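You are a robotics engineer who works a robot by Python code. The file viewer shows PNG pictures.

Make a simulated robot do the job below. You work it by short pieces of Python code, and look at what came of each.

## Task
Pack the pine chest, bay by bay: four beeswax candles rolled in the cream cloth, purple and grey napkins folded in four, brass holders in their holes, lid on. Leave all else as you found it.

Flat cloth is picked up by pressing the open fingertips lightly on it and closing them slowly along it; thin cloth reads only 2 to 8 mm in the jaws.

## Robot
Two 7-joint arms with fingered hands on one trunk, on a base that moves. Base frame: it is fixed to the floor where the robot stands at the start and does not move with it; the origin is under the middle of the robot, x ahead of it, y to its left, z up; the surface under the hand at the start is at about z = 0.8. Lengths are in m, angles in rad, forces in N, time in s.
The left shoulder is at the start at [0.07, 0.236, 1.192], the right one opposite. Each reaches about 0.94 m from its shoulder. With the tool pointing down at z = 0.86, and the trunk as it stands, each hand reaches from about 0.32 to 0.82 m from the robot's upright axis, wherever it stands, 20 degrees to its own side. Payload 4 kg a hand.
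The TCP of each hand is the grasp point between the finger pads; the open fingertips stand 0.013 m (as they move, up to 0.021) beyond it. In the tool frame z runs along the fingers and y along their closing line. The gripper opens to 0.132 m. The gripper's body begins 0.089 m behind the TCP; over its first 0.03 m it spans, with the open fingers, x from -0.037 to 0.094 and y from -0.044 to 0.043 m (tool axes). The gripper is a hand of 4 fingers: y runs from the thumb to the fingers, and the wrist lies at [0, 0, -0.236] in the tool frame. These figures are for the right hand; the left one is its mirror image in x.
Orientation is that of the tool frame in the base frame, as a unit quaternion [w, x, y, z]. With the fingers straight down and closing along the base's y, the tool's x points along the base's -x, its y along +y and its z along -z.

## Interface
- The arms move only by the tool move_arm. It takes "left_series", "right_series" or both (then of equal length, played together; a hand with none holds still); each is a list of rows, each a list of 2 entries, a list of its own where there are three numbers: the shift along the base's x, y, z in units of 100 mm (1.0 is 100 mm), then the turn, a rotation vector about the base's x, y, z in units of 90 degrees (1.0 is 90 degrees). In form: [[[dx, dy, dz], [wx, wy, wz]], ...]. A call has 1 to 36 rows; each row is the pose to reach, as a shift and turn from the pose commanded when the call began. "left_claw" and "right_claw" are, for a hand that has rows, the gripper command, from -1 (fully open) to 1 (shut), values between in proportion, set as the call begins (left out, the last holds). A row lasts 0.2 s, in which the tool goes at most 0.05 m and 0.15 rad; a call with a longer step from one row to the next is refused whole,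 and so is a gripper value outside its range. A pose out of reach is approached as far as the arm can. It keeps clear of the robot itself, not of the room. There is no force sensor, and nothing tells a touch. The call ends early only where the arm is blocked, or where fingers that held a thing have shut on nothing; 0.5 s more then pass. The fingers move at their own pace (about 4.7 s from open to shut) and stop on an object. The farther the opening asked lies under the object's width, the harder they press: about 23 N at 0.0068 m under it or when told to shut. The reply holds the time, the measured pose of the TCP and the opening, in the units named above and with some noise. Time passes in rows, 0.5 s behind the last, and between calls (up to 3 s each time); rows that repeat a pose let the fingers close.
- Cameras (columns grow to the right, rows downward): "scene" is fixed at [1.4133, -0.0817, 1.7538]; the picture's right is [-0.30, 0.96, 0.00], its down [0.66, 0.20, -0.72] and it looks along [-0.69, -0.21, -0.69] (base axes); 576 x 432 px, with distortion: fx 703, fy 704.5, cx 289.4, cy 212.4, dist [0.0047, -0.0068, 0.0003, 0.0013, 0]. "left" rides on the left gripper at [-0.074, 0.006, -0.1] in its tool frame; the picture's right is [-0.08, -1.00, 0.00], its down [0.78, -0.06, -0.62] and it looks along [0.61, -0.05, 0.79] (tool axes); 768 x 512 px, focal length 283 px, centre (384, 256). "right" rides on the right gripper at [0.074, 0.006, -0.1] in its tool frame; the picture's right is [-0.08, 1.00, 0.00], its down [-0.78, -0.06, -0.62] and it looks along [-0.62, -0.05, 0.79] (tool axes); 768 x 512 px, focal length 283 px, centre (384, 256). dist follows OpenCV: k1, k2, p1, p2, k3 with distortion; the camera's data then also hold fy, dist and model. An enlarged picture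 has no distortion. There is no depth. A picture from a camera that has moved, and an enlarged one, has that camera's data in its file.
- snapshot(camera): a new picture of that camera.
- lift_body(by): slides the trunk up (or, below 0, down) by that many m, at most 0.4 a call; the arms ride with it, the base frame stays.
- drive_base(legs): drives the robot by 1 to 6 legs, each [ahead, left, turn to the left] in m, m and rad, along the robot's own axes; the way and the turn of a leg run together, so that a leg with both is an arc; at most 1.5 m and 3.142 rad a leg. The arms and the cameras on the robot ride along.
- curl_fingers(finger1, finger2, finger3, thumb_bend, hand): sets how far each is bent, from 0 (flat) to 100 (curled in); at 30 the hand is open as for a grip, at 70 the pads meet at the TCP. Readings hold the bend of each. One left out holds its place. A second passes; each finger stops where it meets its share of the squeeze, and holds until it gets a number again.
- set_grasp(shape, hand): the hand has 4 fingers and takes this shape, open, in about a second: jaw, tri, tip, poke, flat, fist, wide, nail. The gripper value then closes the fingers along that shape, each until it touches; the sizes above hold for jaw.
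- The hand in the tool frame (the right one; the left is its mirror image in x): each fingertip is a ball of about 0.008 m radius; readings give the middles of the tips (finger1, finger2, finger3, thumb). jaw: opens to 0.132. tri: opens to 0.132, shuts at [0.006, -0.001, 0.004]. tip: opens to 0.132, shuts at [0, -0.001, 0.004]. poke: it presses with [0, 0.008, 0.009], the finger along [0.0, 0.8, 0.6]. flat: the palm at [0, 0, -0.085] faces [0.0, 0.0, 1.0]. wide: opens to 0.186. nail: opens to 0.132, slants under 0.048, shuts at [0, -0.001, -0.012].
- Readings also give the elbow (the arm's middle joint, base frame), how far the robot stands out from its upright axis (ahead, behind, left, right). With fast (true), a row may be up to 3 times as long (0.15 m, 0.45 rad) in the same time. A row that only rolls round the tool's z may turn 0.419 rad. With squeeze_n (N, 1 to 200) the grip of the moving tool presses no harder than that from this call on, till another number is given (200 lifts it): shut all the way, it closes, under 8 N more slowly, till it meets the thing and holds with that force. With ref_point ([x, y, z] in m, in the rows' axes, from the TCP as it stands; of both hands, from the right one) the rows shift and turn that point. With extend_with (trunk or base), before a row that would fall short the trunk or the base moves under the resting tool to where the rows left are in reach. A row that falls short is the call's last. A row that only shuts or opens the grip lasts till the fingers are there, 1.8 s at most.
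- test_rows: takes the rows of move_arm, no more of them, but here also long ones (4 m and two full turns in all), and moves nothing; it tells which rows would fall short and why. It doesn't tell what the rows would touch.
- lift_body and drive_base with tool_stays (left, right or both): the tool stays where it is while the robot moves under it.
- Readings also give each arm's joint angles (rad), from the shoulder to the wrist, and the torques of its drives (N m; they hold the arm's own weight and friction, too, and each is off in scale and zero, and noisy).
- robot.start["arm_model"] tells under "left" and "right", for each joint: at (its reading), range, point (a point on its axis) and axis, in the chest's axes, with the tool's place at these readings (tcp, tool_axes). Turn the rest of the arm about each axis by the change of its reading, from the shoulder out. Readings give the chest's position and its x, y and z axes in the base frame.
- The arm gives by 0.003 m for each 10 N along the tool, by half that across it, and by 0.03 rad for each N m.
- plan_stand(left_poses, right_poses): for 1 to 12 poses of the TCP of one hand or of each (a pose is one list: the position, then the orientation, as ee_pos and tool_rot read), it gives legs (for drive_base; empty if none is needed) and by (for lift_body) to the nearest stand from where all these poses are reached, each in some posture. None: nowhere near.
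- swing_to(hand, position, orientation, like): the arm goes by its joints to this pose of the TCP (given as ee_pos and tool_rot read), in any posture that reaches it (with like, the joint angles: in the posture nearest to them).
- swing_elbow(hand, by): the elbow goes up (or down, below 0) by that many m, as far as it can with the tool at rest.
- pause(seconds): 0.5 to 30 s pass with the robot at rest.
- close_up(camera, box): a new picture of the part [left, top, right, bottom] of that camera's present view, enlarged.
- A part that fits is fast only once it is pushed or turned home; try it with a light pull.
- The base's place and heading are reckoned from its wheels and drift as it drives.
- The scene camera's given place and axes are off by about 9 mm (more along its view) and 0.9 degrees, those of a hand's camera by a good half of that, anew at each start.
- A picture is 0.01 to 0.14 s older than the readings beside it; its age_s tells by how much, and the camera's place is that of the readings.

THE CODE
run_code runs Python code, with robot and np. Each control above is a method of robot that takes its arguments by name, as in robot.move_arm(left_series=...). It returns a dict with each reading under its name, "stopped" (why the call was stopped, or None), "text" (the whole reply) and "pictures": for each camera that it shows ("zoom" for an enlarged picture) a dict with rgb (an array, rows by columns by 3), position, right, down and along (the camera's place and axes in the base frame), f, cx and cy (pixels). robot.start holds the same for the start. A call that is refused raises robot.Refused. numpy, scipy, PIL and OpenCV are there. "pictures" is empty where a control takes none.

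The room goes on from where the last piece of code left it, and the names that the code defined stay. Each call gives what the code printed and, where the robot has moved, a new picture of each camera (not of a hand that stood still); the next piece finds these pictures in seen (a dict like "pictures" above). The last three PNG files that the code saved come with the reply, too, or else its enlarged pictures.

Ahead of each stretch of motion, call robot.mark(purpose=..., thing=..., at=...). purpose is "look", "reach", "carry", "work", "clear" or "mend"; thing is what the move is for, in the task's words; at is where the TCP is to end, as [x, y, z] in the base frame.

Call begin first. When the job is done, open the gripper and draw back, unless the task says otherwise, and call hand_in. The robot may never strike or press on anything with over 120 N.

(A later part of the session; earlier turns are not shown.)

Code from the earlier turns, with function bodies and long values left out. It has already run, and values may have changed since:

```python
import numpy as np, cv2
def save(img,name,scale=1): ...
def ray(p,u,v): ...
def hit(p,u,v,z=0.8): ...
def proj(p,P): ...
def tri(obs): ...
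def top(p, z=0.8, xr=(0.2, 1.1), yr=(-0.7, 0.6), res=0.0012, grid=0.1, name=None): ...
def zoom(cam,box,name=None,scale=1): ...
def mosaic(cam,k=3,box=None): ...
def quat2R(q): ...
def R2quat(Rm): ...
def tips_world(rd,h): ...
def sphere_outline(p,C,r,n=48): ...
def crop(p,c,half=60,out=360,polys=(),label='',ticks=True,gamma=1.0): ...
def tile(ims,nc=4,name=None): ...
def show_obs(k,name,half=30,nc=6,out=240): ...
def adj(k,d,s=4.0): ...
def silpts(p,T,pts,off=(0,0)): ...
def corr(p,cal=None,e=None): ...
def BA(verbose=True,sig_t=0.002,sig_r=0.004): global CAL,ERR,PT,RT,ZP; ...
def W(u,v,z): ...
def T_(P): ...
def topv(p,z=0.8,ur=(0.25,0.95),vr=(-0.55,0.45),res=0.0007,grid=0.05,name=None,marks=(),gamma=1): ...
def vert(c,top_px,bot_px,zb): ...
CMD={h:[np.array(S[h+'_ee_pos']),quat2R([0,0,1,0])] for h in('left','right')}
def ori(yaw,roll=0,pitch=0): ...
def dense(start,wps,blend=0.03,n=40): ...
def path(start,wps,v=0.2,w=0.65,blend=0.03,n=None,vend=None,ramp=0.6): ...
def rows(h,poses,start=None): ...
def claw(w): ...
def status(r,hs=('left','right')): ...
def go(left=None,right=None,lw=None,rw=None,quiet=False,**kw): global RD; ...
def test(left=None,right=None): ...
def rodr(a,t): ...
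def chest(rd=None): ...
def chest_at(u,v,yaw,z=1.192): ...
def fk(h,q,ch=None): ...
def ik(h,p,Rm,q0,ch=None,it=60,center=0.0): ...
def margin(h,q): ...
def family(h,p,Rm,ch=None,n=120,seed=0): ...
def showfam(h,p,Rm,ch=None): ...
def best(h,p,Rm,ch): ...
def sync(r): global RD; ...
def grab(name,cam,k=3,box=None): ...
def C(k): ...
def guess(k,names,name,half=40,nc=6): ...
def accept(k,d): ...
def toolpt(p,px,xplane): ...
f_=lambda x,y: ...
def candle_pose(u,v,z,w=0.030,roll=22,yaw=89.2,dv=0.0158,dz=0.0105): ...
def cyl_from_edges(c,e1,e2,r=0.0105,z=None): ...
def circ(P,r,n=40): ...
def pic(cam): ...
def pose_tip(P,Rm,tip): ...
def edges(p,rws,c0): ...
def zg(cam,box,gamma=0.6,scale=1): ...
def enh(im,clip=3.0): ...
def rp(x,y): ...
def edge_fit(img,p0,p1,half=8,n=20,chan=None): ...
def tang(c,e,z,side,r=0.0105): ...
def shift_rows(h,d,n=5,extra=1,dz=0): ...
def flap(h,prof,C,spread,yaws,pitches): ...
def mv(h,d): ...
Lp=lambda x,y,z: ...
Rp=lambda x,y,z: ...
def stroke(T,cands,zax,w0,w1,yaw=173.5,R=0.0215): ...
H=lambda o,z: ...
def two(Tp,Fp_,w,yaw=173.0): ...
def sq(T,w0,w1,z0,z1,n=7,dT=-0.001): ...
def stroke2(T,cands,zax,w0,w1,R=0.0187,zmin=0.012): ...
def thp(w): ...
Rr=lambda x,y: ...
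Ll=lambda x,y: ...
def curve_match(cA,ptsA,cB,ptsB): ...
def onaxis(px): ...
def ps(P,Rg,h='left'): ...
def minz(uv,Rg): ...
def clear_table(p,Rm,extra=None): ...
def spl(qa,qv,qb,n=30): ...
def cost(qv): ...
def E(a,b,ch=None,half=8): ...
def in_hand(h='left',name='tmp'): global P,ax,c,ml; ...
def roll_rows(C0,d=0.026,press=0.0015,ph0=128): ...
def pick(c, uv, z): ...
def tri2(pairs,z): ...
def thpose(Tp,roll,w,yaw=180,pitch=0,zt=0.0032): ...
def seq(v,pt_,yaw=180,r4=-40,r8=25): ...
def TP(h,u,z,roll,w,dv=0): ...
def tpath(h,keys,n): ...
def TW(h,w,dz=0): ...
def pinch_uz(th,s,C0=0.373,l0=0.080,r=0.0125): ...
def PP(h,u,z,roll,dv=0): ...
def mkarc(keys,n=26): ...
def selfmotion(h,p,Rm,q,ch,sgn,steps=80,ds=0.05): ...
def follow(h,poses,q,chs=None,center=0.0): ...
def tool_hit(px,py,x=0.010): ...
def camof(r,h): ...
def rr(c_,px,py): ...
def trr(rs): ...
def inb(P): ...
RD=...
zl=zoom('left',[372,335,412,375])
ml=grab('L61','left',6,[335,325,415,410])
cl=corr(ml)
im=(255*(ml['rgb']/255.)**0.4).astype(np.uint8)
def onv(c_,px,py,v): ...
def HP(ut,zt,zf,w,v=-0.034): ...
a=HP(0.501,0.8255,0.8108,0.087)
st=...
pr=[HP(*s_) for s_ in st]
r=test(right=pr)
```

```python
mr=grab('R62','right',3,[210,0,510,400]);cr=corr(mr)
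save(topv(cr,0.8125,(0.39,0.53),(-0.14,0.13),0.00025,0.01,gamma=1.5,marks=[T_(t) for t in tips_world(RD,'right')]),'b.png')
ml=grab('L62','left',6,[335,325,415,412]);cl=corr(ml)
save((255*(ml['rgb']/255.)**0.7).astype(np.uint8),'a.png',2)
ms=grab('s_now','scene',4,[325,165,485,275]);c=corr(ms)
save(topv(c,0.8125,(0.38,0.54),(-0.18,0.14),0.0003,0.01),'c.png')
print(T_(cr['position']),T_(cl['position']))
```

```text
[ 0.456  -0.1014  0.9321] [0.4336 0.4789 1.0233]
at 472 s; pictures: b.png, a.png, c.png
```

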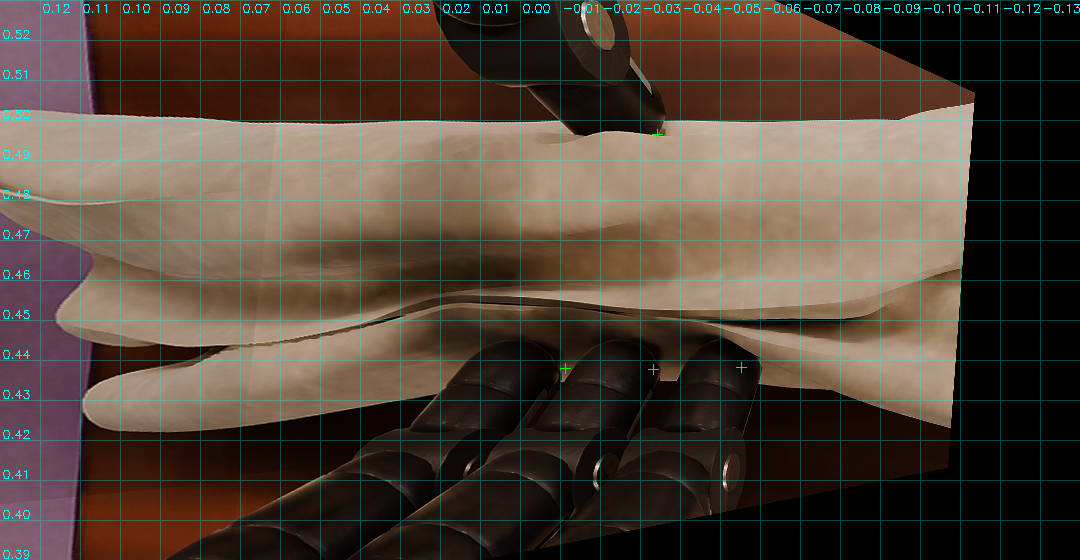

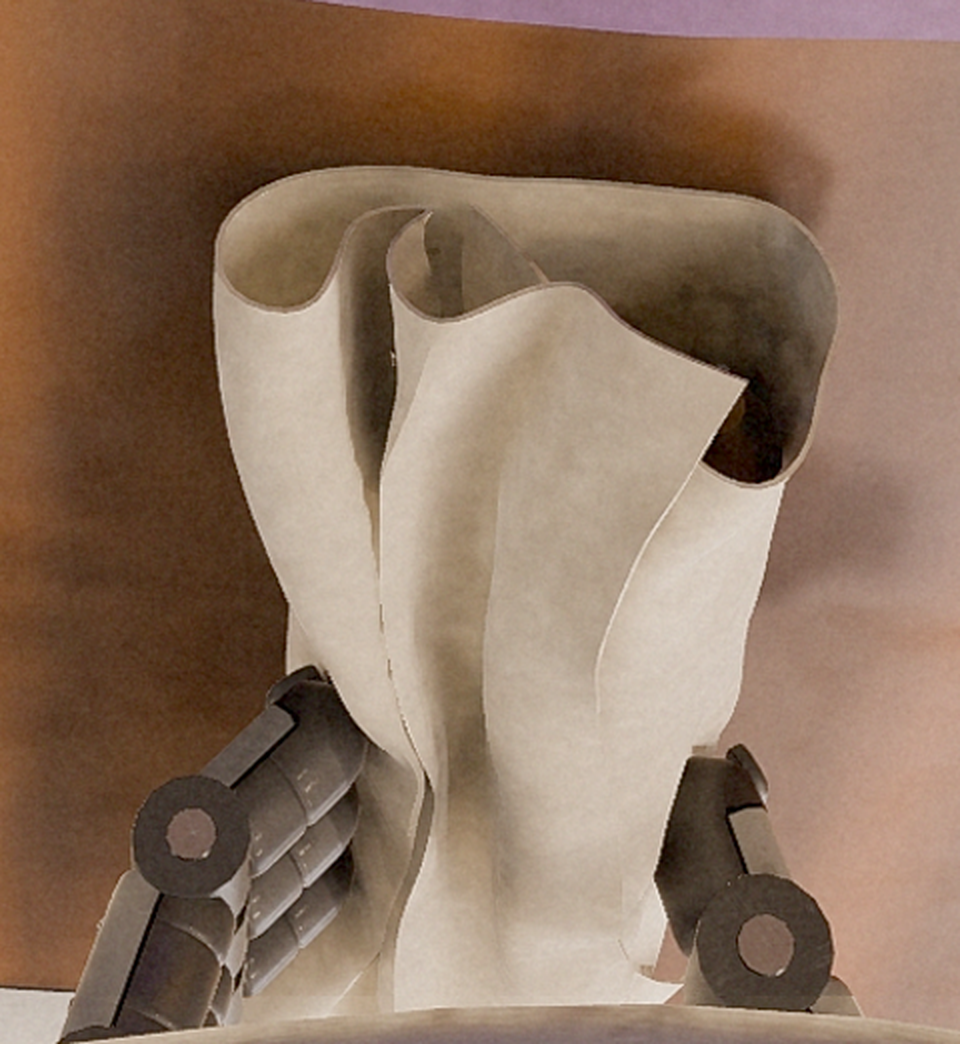

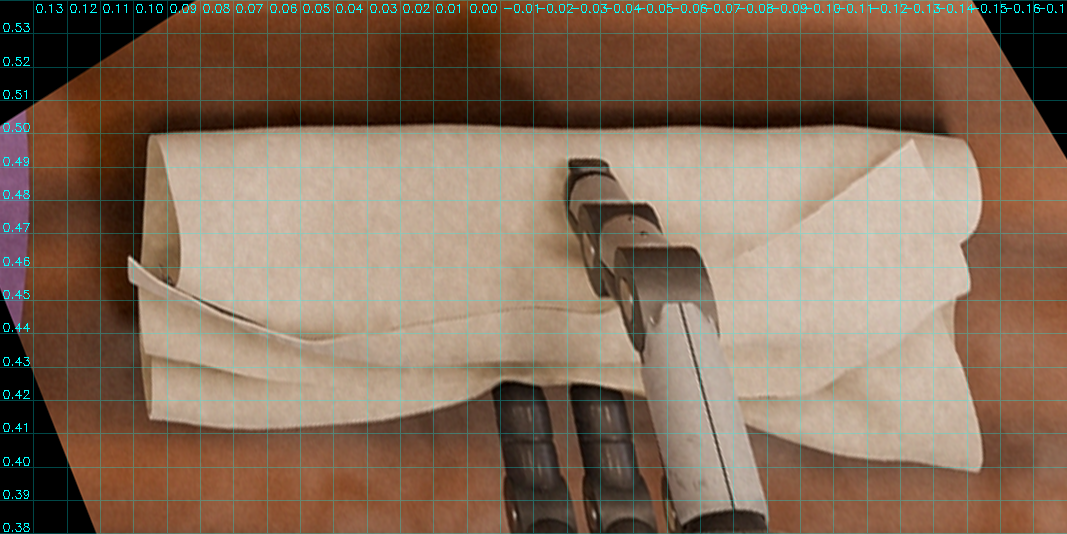

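```python
p0,R0=CMD['right']
st=[(0.4925,0.8272,0.8285,0.038),(0.4925,0.8278,0.8305,0.036),(0.4925,0.8282,0.832,0.033),(0.4925,0.8284,0.8328,0.030),(0.4925,0.8284,0.8328,0.028),(0.4925,0.8284,0.8328,0.028),(0.4925,0.8284,0.8328,0.028)]
pr=[HP(*s_) for s_ in st]
r=test(right=pr)
if 'fall short' not in r['text']:
    go(right=pr,rw=0.008,squeeze_n=12)
    tw=tips_world(RD,'right');print([T_(t).round(4) for t in tw],'gap',np.linalg.norm(tw[1]-tw[3])-0.0165)
    mr=grab('R63','right',3,[210,0,510,400]);cr=corr(mr)
    save(topv(cr,0.832,(0.41,0.53),(-0.14,0.13),0.00025,0.01,gamma=1.5,marks=[T_(t) for t in tw]),'a.png')
    save(np.hstack([zg('left',[320,320,440,410],0.7),zg('scene',[325,170,485,290],0.8,512/432)[:512]]),'b.png')
```

```text
every row is in reach
right fingertips at the last pose, as now bent (base frame): [[0.413, -0.178, 0.833], [0.419, -0.156, 0.833], [0.425, -0.134, 0.833], [0.474, -0.172, 0.828]]
right uvz [ 0.4703 -0.0342  0.8358] err mm [ 0.2 -0.2  0.6] deg [ 0.  -0.1 -0.1] w 0.0248 bend [66.0, 67.0, 67.0, 60.0] q [ 1.7   1.01 -1.97  2.23 -1.31 -0.01 -0.11]
t 473.9 stopped None base [0.0785, 0.103, -0.013] chest z 1.2149
[array([ 0.4549, -0.0567,  0.8317]), array([ 0.4562, -0.034 ,  0.8333]), array([ 0.4564, -0.0111,  0.8316]), array([ 0.4939, -0.0342,  0.8312])] gap 0.02117665059423412
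at 474 s; pictures: scene, right, a.png, b.png
```

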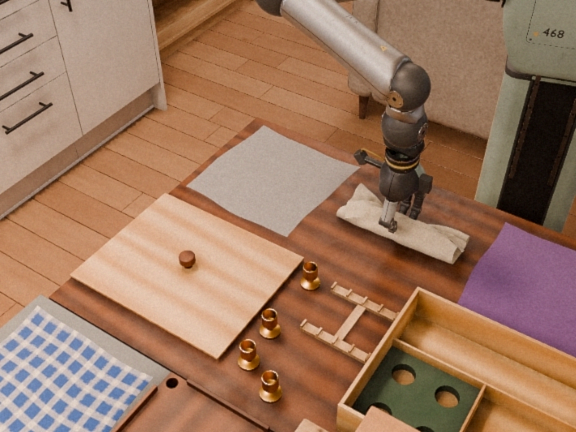

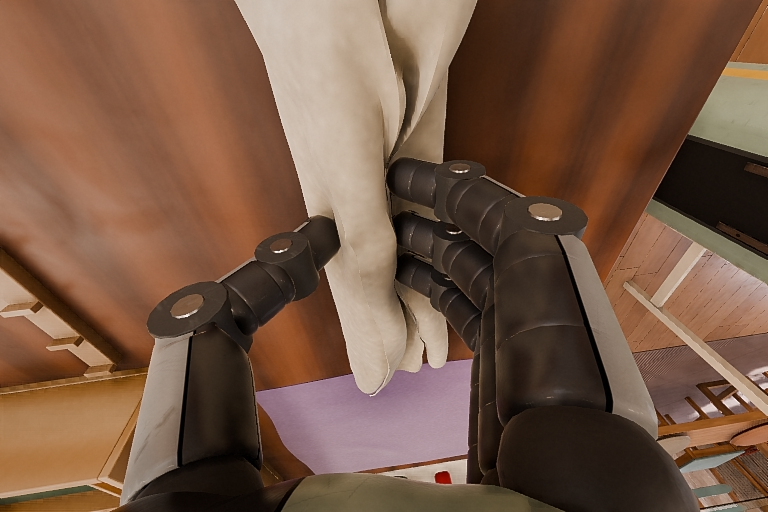

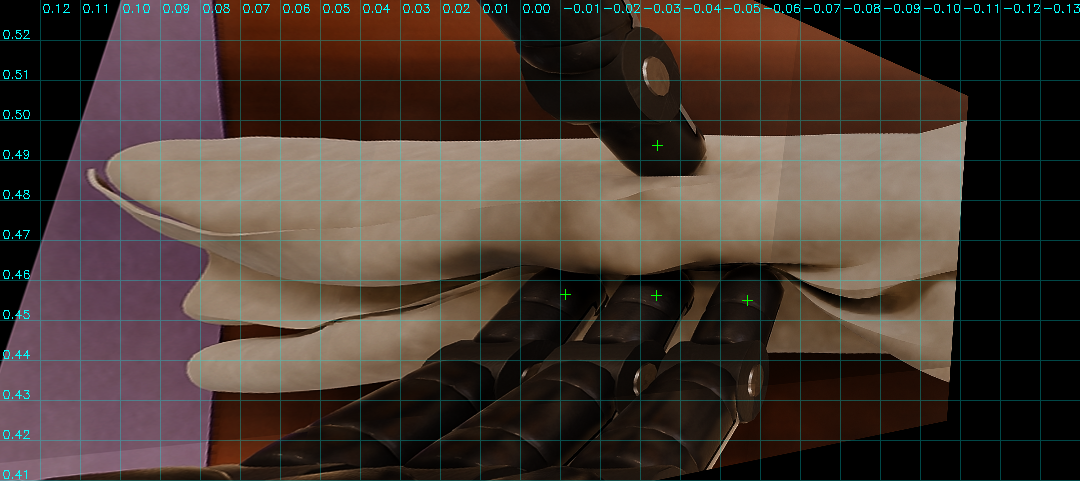

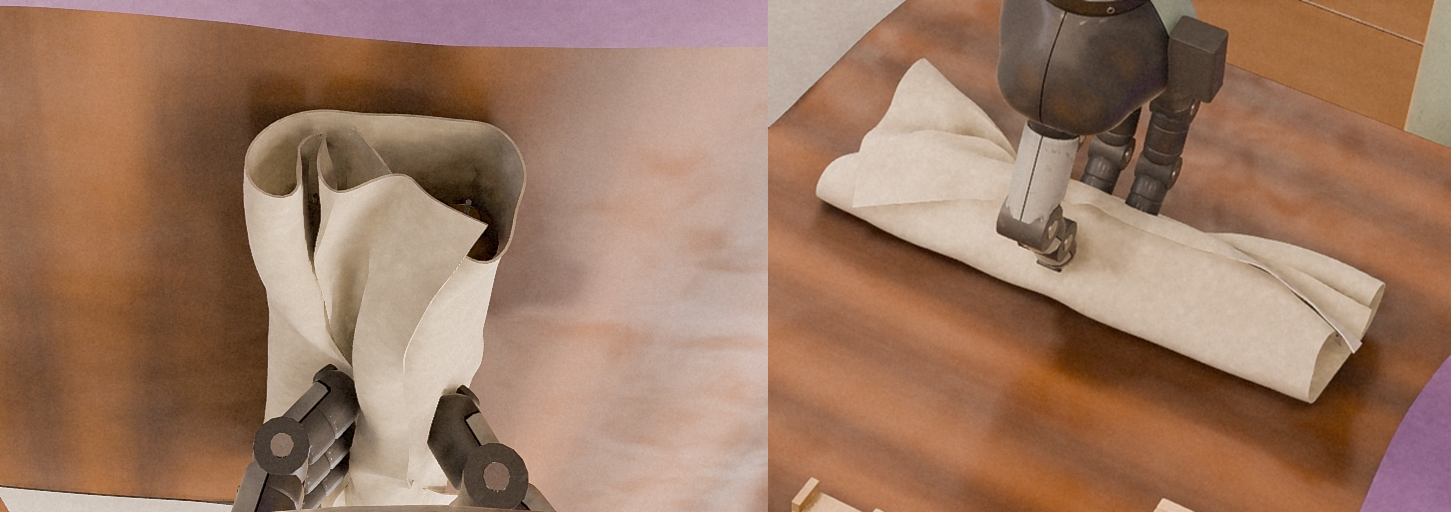

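```python
robot.mark(purpose='carry',thing='candles rolled in the cream cloth',at=W(0.695,0.246,0.86).tolist())
p0,R0=CMD['right']
go(right=path(CMD['right'],[(p0+[0,0,0.034],ori(180,2))],v=0.025,ramp=0.5))
tw=tips_world(RD,'right');print([T_(t).round(4) for t in tw],'gap',np.linalg.norm(tw[1]-tw[3])-0.0165)
save(np.hstack([zg('left',[320,330,440,420],0.7),zg('scene',[325,160,485,280],0.8,512/432)[:512]]),'b.png')
mr=grab('R64','right',3,[210,0,510,400]);cr=corr(mr)
save(topv(cr,0.845,(0.41,0.53),(-0.14,0.13),0.00025,0.01,gamma=1.5,marks=[T_(t) for t in tw]),'a.png')
ms=grab('s_now','scene',4,[325,155,485,275]);c=corr(ms)
save(topv(c,0.845,(0.40,0.54),(-0.18,0.14),0.0003,0.01),'c.png')
```

```text
right uvz [ 0.47   -0.0337  0.869 ] err mm [-0.2  0.3 -0.2] deg [-0.1  0.4 -0.1] w 0.0056 bend [72.0, 72.0, 72.0, 65.0] q [ 1.87  1.02 -2.04  2.35 -1.31 -0.   -0.01]
t 477.0 stopped None base [0.0785, 0.1029, -0.013] chest z 1.212
[array([ 0.4668, -0.0563,  0.8653]), array([ 0.4655, -0.0335,  0.8652]), array([ 0.4665, -0.0112,  0.8645]), array([ 0.4831, -0.0327,  0.8663])] gap 0.0011105082266242502
at 477 s; pictures: scene, right, b.png, a.png, c.png
```

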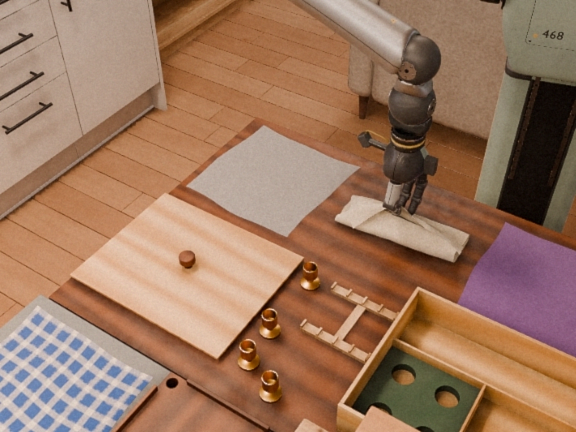

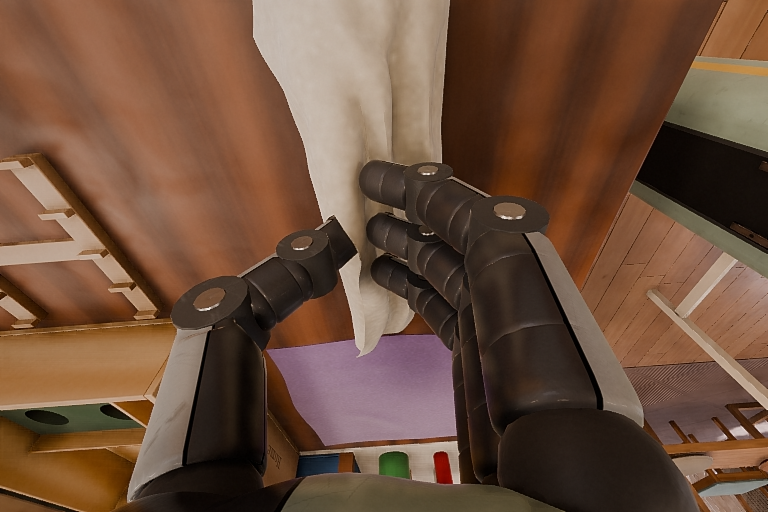

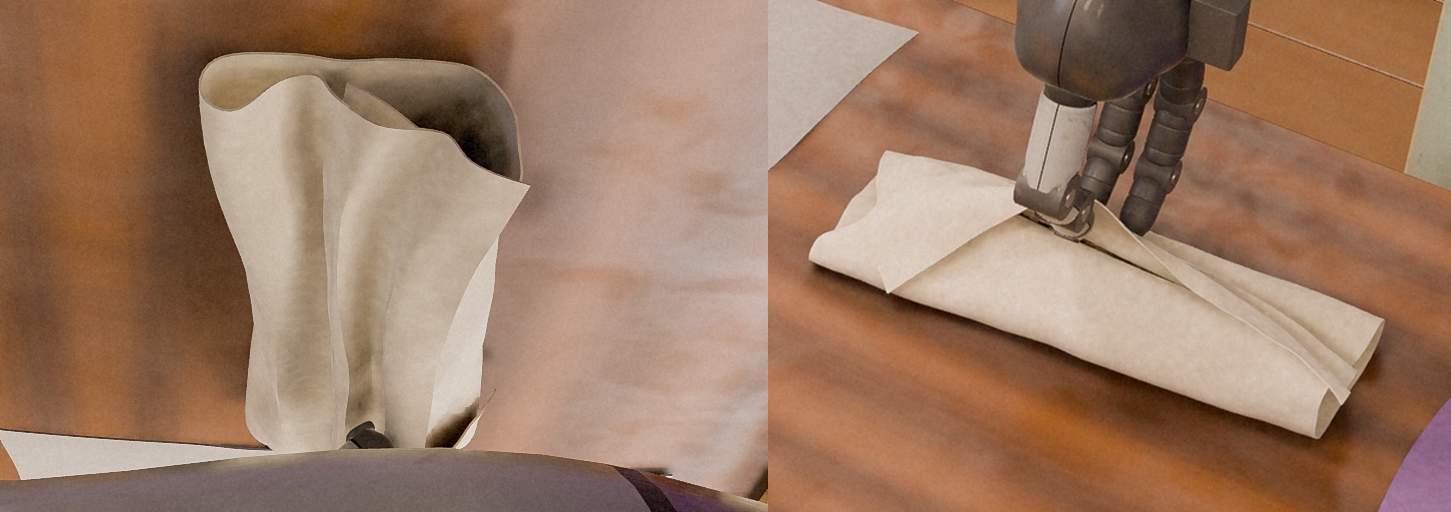

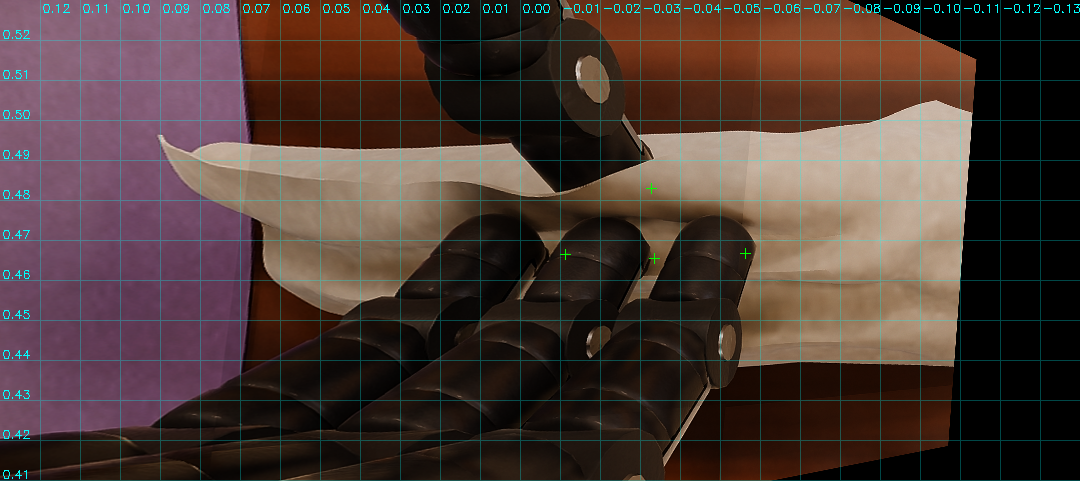

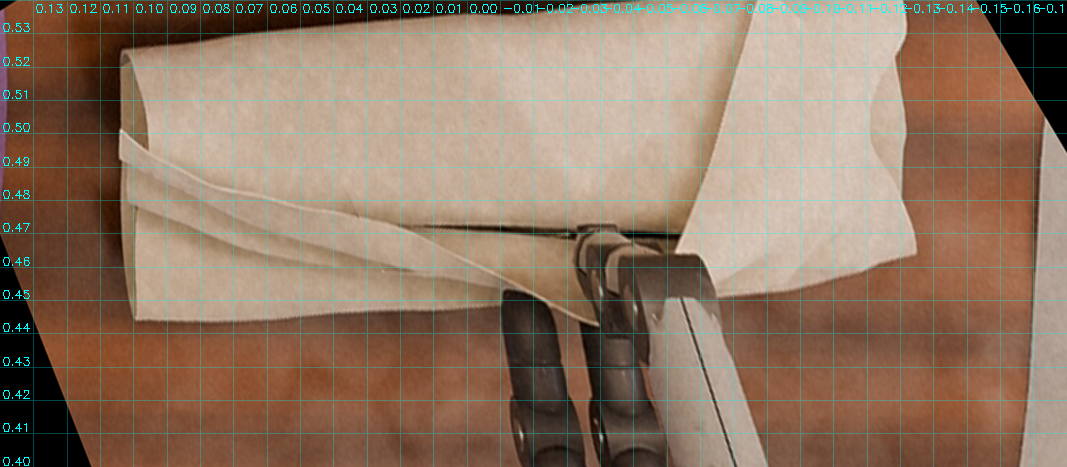

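```python
robot.mark(purpose='mend',thing='cream cloth, lay the outer edge over the roll',at=W(0.492,-0.034,0.857).tolist())
a=(W(0.491,-0.034,0.857),ori(180,10))
pr=[tuple(CMD['right'])]+path(CMD['right'],[a],v=0.025,ramp=0.4)
r=test(right=pr)
if 'fall short' not in r['text']:
    go(right=pr,rw=0,squeeze_n=10)
    tw=tips_world(RD,'right');print([T_(t).round(4) for t in tw],'gap',np.linalg.norm(tw[1]-tw[3])-0.0165)
    save(np.hstack([zg('left',[320,330,440,420],0.7),zg('scene',[325,160,485,280],0.8,512/432)[:512]]),'b.png')
    mr=grab('R64','right',3,[210,0,510,400]);cr=corr(mr)
    save(topv(cr,0.8125,(0.40,0.54),(-0.14,0.13),0.00025,0.01,gamma=1.5,marks=[T_(t) for t in tw]),'a.png')
```

```text
every row is in reach
right fingertips at the last pose, as now bent (base frame): [[0.451, -0.189, 0.853], [0.458, -0.167, 0.853], [0.465, -0.145, 0.852], [0.476, -0.172, 0.852]]
right uvz [ 0.4913 -0.0341  0.8567] err mm [ 0.3 -0.1 -0.3] deg [-0.  -0.1 -0.1] w 0.0 bend [74.0, 71.0, 75.0, 68.0] q [ 1.82  0.97 -2.05  2.15 -1.3   0.14 -0.17]
t 479.3 stopped None base [0.0785, 0.1029, -0.013] chest z 1.212
[array([ 0.4935, -0.0579,  0.8542]), array([ 0.4869, -0.0335,  0.8521]), array([ 0.4944, -0.011 ,  0.8533]), array([ 0.5017, -0.0339,  0.8532])] gap -0.0016514310453835251
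at 479 s; pictures: scene, right, b.png, a.png
```

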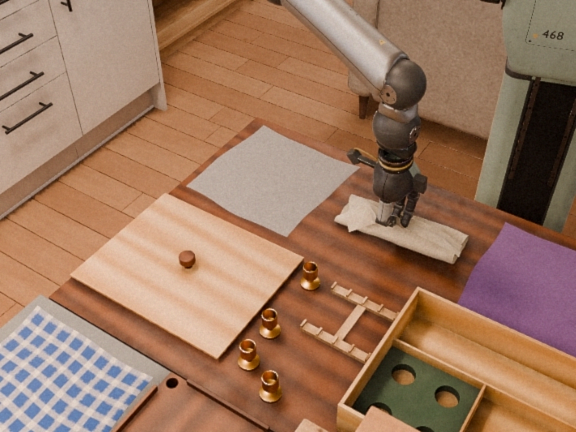

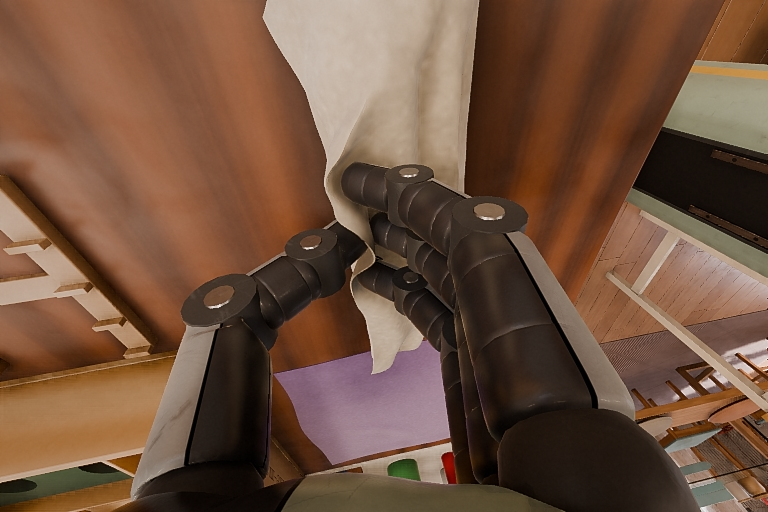

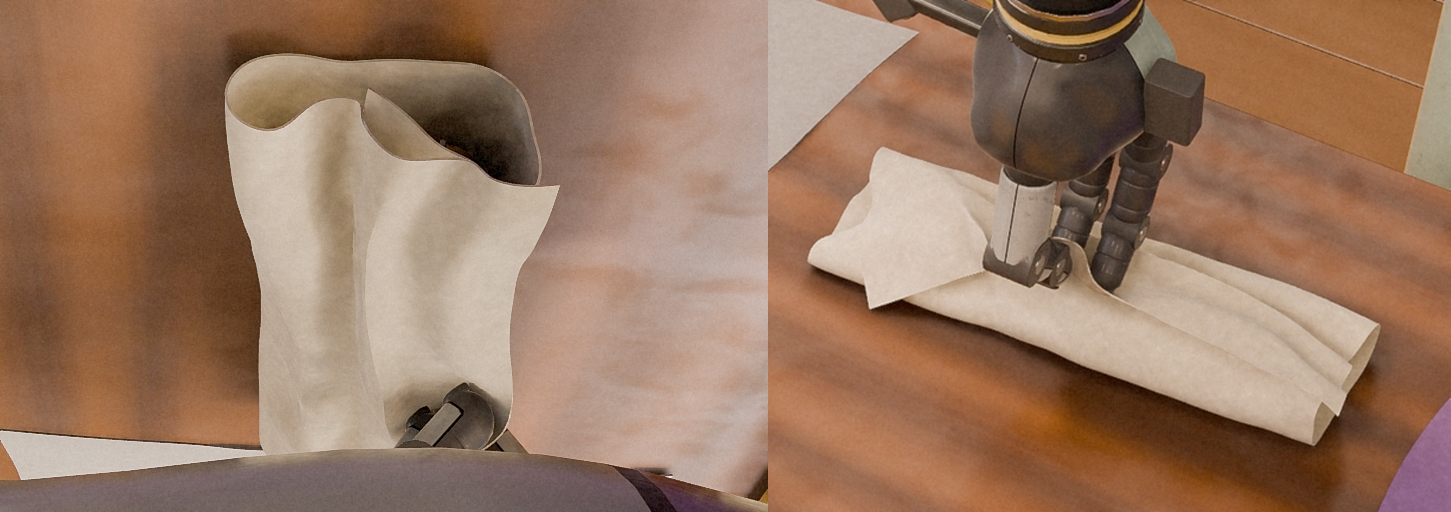

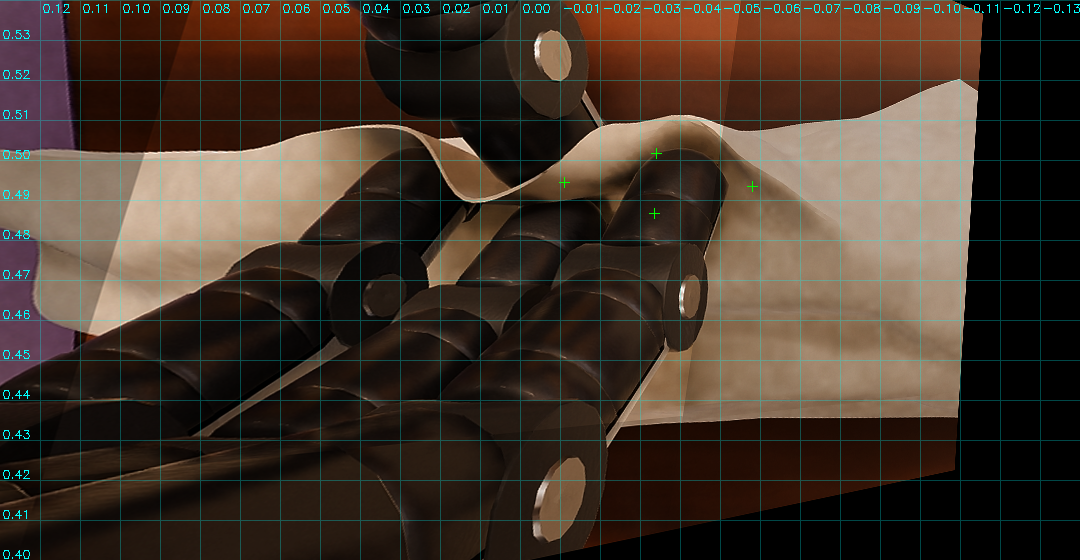

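```python
p0,R0=CMD['right']
pr=[(p0+W(0.0035*(i+1),0,0.001*i),R0) for i in range(3)]
a=(W(0.470,-0.034,0.868),ori(180,0))
pr+=path(pr[-1],[(p0+W(0.011,0,0.016),ori(180,7),0.005),a],v=0.022,n=13,ramp=0.3)
r=test(right=pr)
if 'fall short' not in r['text']:
    robot.mark(purpose='reach',thing='candles rolled in the cream cloth',at=W(0.47,-0.034,0.814).tolist())
    go(right=pr,rw=0.092,squeeze_n=15)
    tw=tips_world(RD,'right');print([T_(t).round(4) for t in tw],'gap',np.linalg.norm(tw[1]-tw[3])-0.0165)
    save(np.hstack([zg('left',[320,330,440,420],0.7),zg('scene',[325,160,485,280],0.8,512/432)[:512]]),'b.png')
    mr=grab('R65','right',3,[210,0,510,400]);cr=corr(mr)
    save(topv(cr,0.8125,(0.40,0.54),(-0.14,0.13),0.00025,0.01,gamma=1.5,marks=[T_(t) for t in tw]),'a.png')
    ms=grab('s_now','scene',4,[325,155,485,275]);c=corr(ms)
    save(topv(c,0.8125,(0.38,0.54),(-0.18,0.14),0.0003,0.01),'c.png')
```

```text
every row is in reach
right fingertips at the last pose, as now bent (base frame): [[0.439, -0.185, 0.865], [0.438, -0.161, 0.862], [0.452, -0.141, 0.865], [0.453, -0.165, 0.866]]
right uvz [ 0.4701 -0.0338  0.8683] err mm [0.1 0.2 0.3] deg [ 0.1 -0.1 -0.1] w 0.09 bend [42.0, 42.0, 42.0, 43.0] q [ 1.91  1.01 -2.1   2.38 -1.27 -0.05  0.02]
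t 482.7 stopped None base [0.0785, 0.1029, -0.013] chest z 1.2124
[array([ 0.4159, -0.0567,  0.8629]), array([ 0.4155, -0.0336,  0.8631]), array([ 0.416 , -0.0107,  0.8645]), array([ 0.5262, -0.0337,  0.8645])] gap 0.09420654903843759
at 483 s; pictures: scene, right, b.png, a.png, c.png
```

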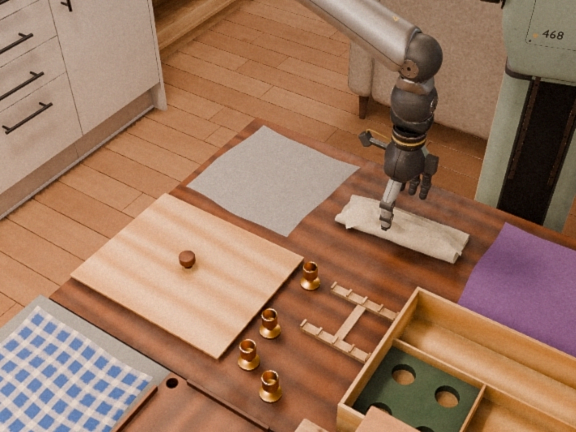

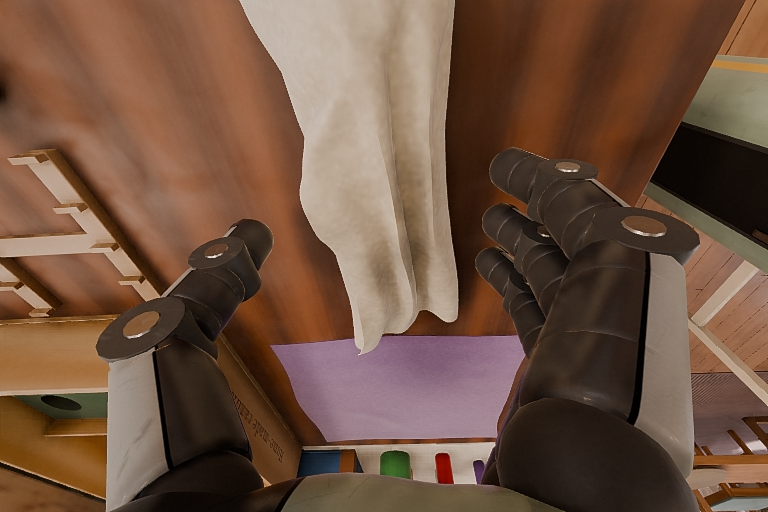

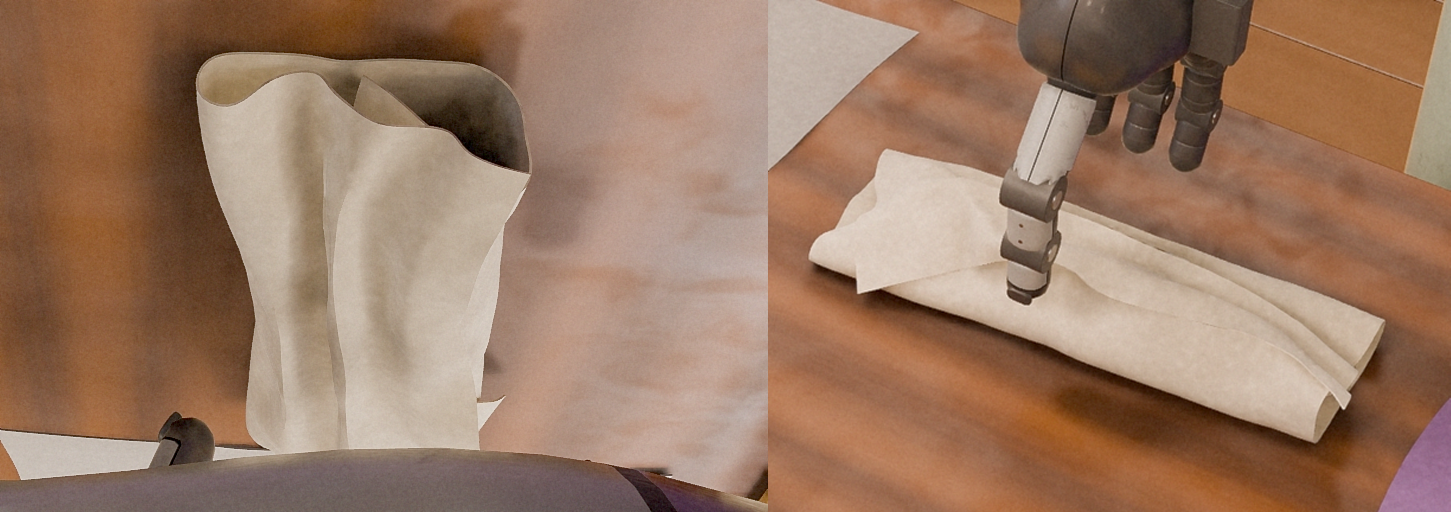

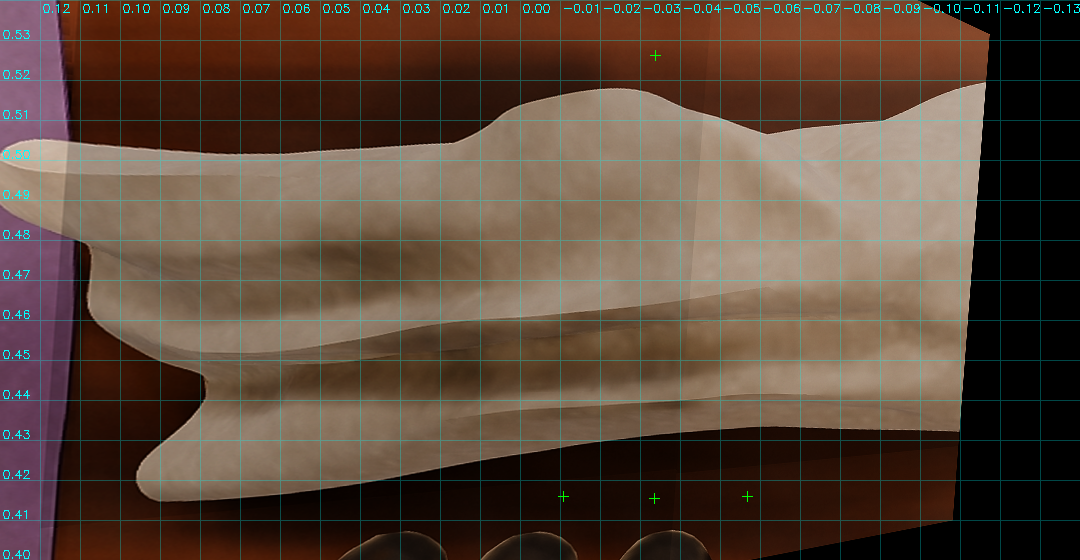

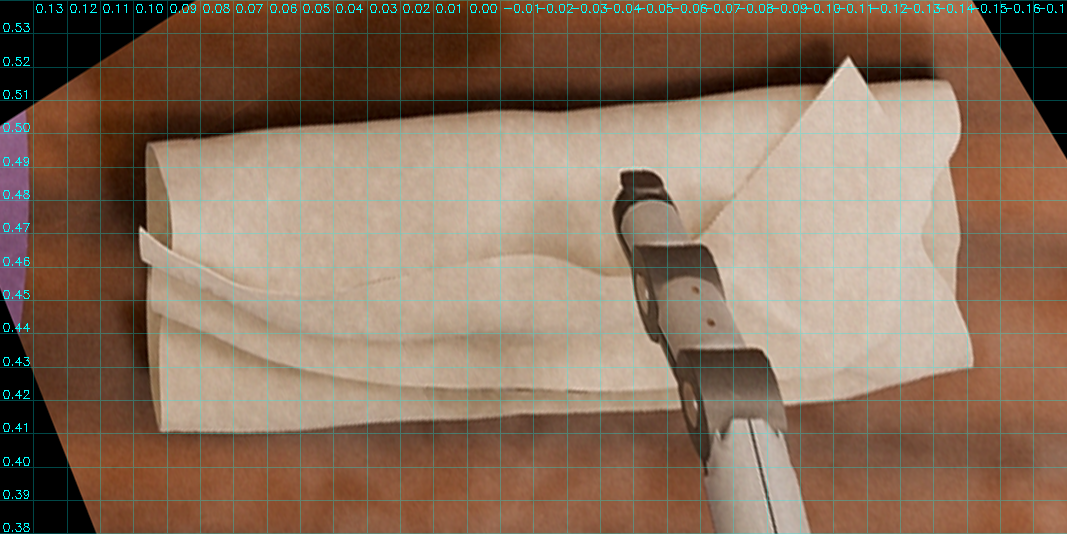

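```python
a=(W(0.4675,-0.034,0.8118),ori(179,0.6))
pr=path(CMD['right'],[a],v=0.07,vend=(0.02,0.008),ramp=0.4)
r=test(right=pr)
if 'fall short' not in r['text']:
    go(right=pr)
    tw=tips_world(RD,'right');print([T_(t).round(4) for t in tw],'gap',np.linalg.norm(tw[1]-tw[3])-0.0165)
    save(np.hstack([zg('left',[320,320,440,410],0.7),zg('scene',[325,170,485,290],0.8,512/432)[:512]]),'b.png')
```

```text
every row is in reach
right fingertips at the last pose, as now bent (base frame): [[0.381, -0.168, 0.807], [0.388, -0.146, 0.807], [0.395, -0.124, 0.807], [0.493, -0.178, 0.807]]
right uvz [ 0.4676 -0.0338  0.8131] err mm [0.1 0.2 1.3] deg [-0.2 -0.   0. ] w 0.0896 bend [42.0, 42.0, 42.0, 43.0] q [ 1.78  0.97 -2.16  2.3  -1.18 -0.18 -0.03]
t 485.1 stopped None base [0.0785, 0.1029, -0.013] chest z 1.2125
[array([ 0.413 , -0.0559,  0.8084]), array([ 0.413 , -0.0328,  0.8085]), array([ 0.4138, -0.0099,  0.8098]), array([ 0.5237, -0.0346,  0.8087])] gap 0.09420654903843764
at 485 s; pictures: scene, right, b.png
```

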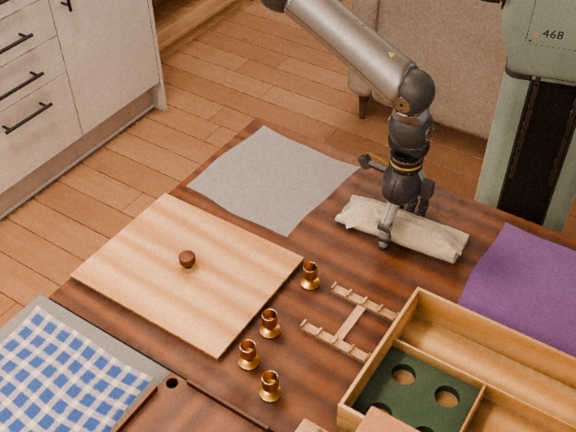

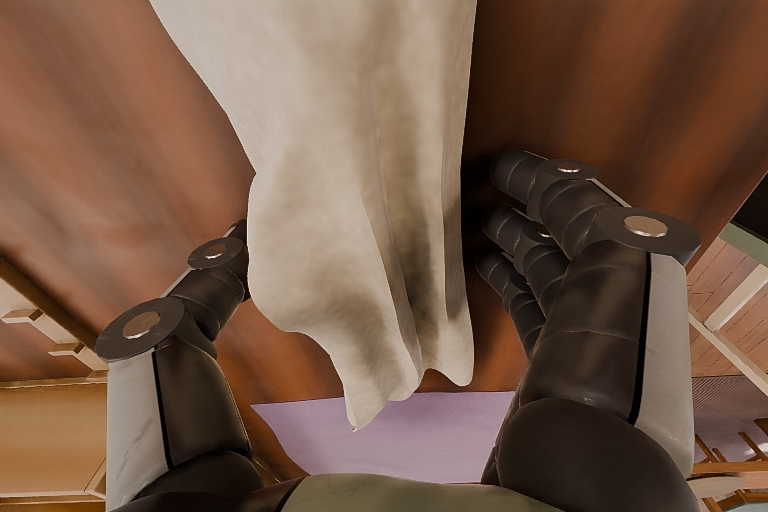

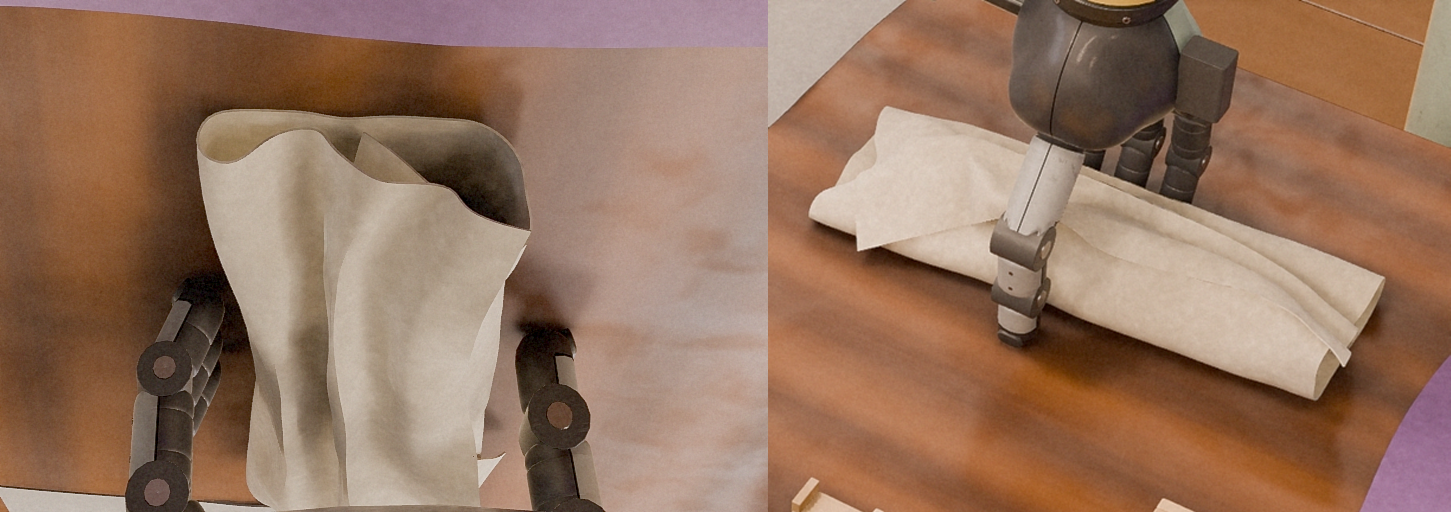

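```python
robot.mark(purpose='work',thing='candles rolled in the cream cloth, scoop into the hand',at=W(0.4675,-0.034,0.8128).tolist())
a=(W(0.4675,-0.034,0.8128),ori(179,0.6))
go(right=[a]*8,rw=0.040,squeeze_n=15)
tw=tips_world(RD,'right');print([T_(t).round(4) for t in tw],'gap',np.linalg.norm(tw[1]-tw[3])-0.0165)
save(np.hstack([zg('left',[320,320,440,410],0.7),zg('scene',[325,170,485,290],0.8,512/432)[:512]]),'b.png')
```

```text
right uvz [ 0.4663 -0.0336  0.8138] err mm [-1.2  0.4  1. ] deg [-0.1  0.4  0.2] w 0.0612 bend [57.0, 56.0, 54.0, 47.0] q [ 1.78  0.97 -2.16  2.3  -1.18 -0.17 -0.03]
t 487.2 stopped None base [0.0785, 0.103, -0.013] chest z 1.2123
[array([ 0.4375, -0.0555,  0.8092]), array([ 0.4337, -0.0334,  0.8093]), array([ 0.4326, -0.0106,  0.8082]), array([ 0.5148, -0.0338,  0.8085])] gap 0.06460548686741242
at 487 s; pictures: scene, right, b.png
```

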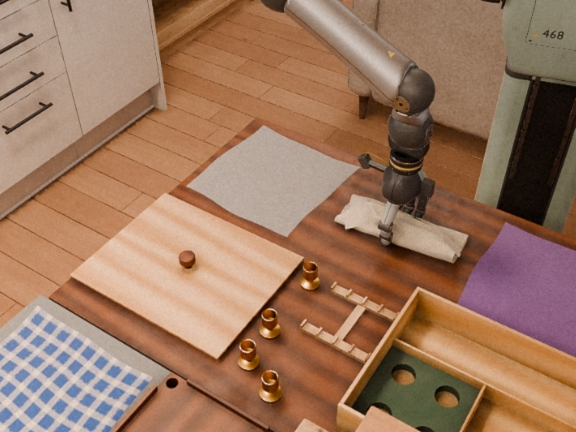

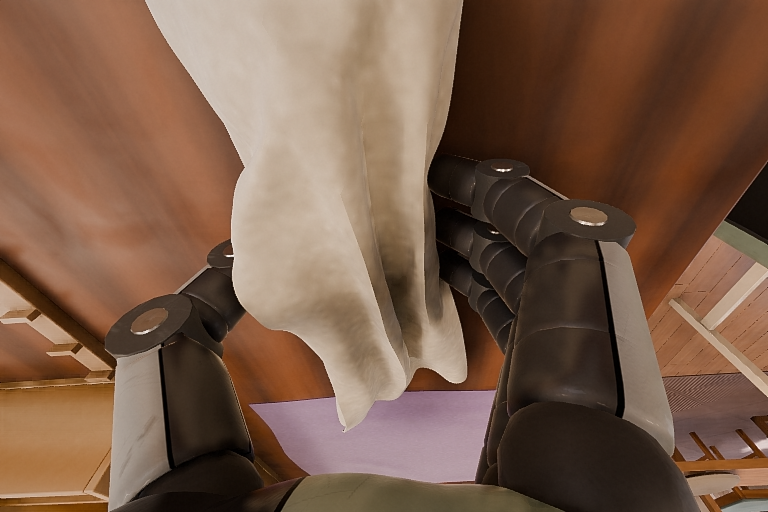

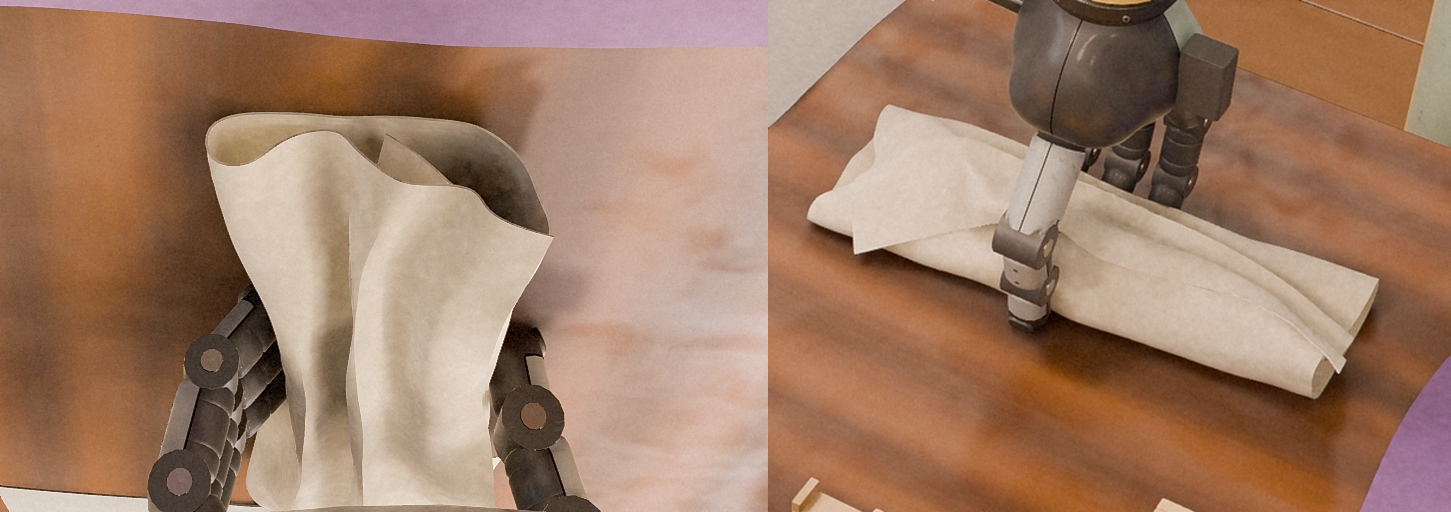

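```python
a=(W(0.4675,-0.034,0.8140),ori(179,0.6))
go(right=[a]*5,rw=0.035,squeeze_n=24)
tw=tips_world(RD,'right');print([T_(t).round(4) for t in tw],'gap',np.linalg.norm(tw[1]-tw[3])-0.0165)
save(np.hstack([zg('left',[320,320,440,410],0.7),zg('scene',[325,170,485,290],0.8,512/432)[:512]]),'b.png')
```

```text
right uvz [ 0.4675 -0.034   0.8139] err mm [-0.   0.  -0.1] deg [-0.2  0.1  0. ] w 0.0592 bend [57.0, 56.0, 54.0, 48.0] q [ 1.78  0.97 -2.16  2.3  -1.18 -0.18 -0.03]
t 488.5 stopped None base [0.0785, 0.1029, -0.013] chest z 1.2123
[array([ 0.4386, -0.0558,  0.8092]), array([ 0.4366, -0.0338,  0.8093]), array([ 0.4331, -0.0102,  0.8094]), array([ 0.5129, -0.0347,  0.8103])] gap 0.05982784550870013
at 489 s; pictures: scene, b.png
```

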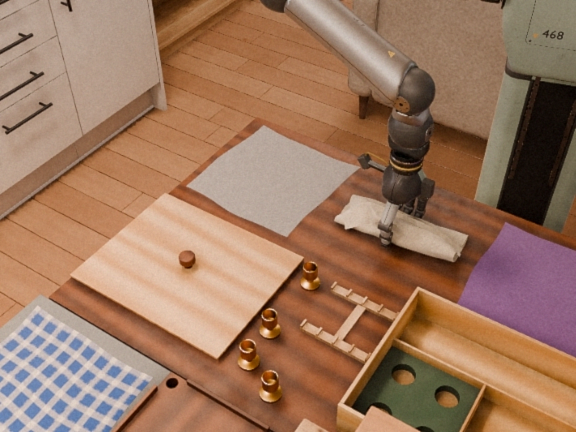

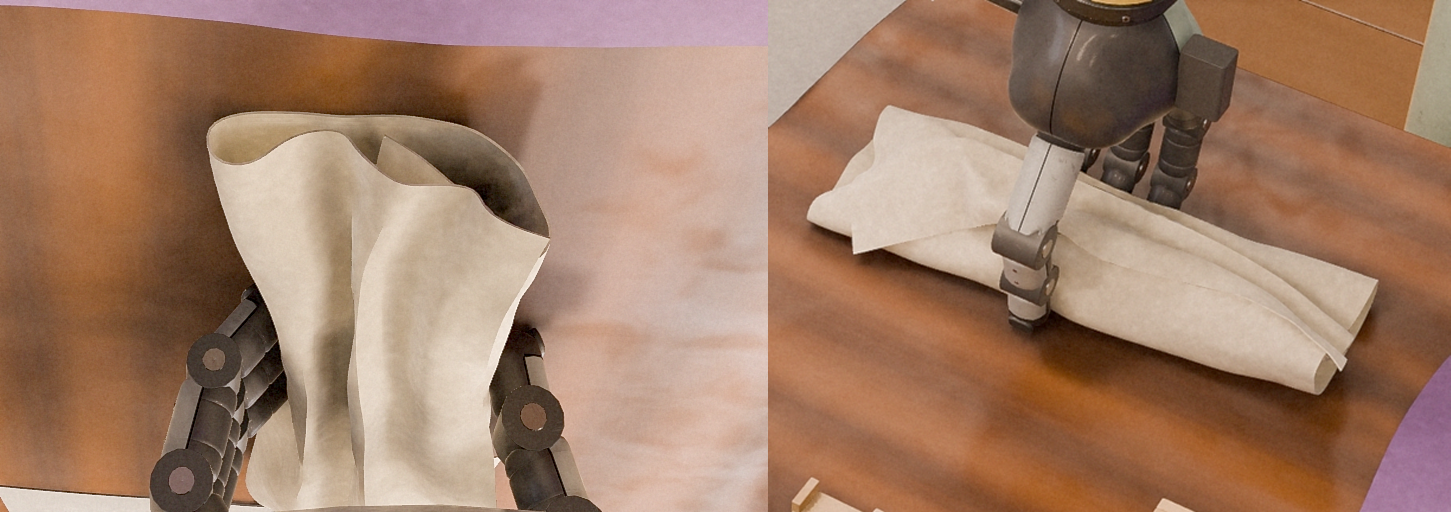

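```python
go(right=[a]*6)
tw=tips_world(RD,'right');print([T_(t).round(4) for t in tw],'gap',np.linalg.norm(tw[1]-tw[3])-0.0165)
save(np.hstack([zg('left',[320,320,440,410],0.6),zg('scene',[325,170,485,290],0.8,512/432)[:512]]),'b.png')
save(zg('right',[150,0,620,440],0.9,1.4),'a.png')
```

```text
right uvz [ 0.4676 -0.0339  0.8139] err mm [ 0.1  0.1 -0.1] deg [-0.2  0.1  0. ] w 0.0592 bend [57.0, 56.0, 54.0, 48.0] q [ 1.78  0.97 -2.16  2.3  -1.18 -0.18 -0.03]
t 489.8 stopped None base [0.0785, 0.1029, -0.013] chest z 1.2123
[array([ 0.4387, -0.0558,  0.8092]), array([ 0.4367, -0.0338,  0.8093]), array([ 0.4332, -0.0102,  0.8094]), array([ 0.513 , -0.0346,  0.8103])] gap 0.05982784550870013
at 490 s; pictures: scene, b.png, a.png
```

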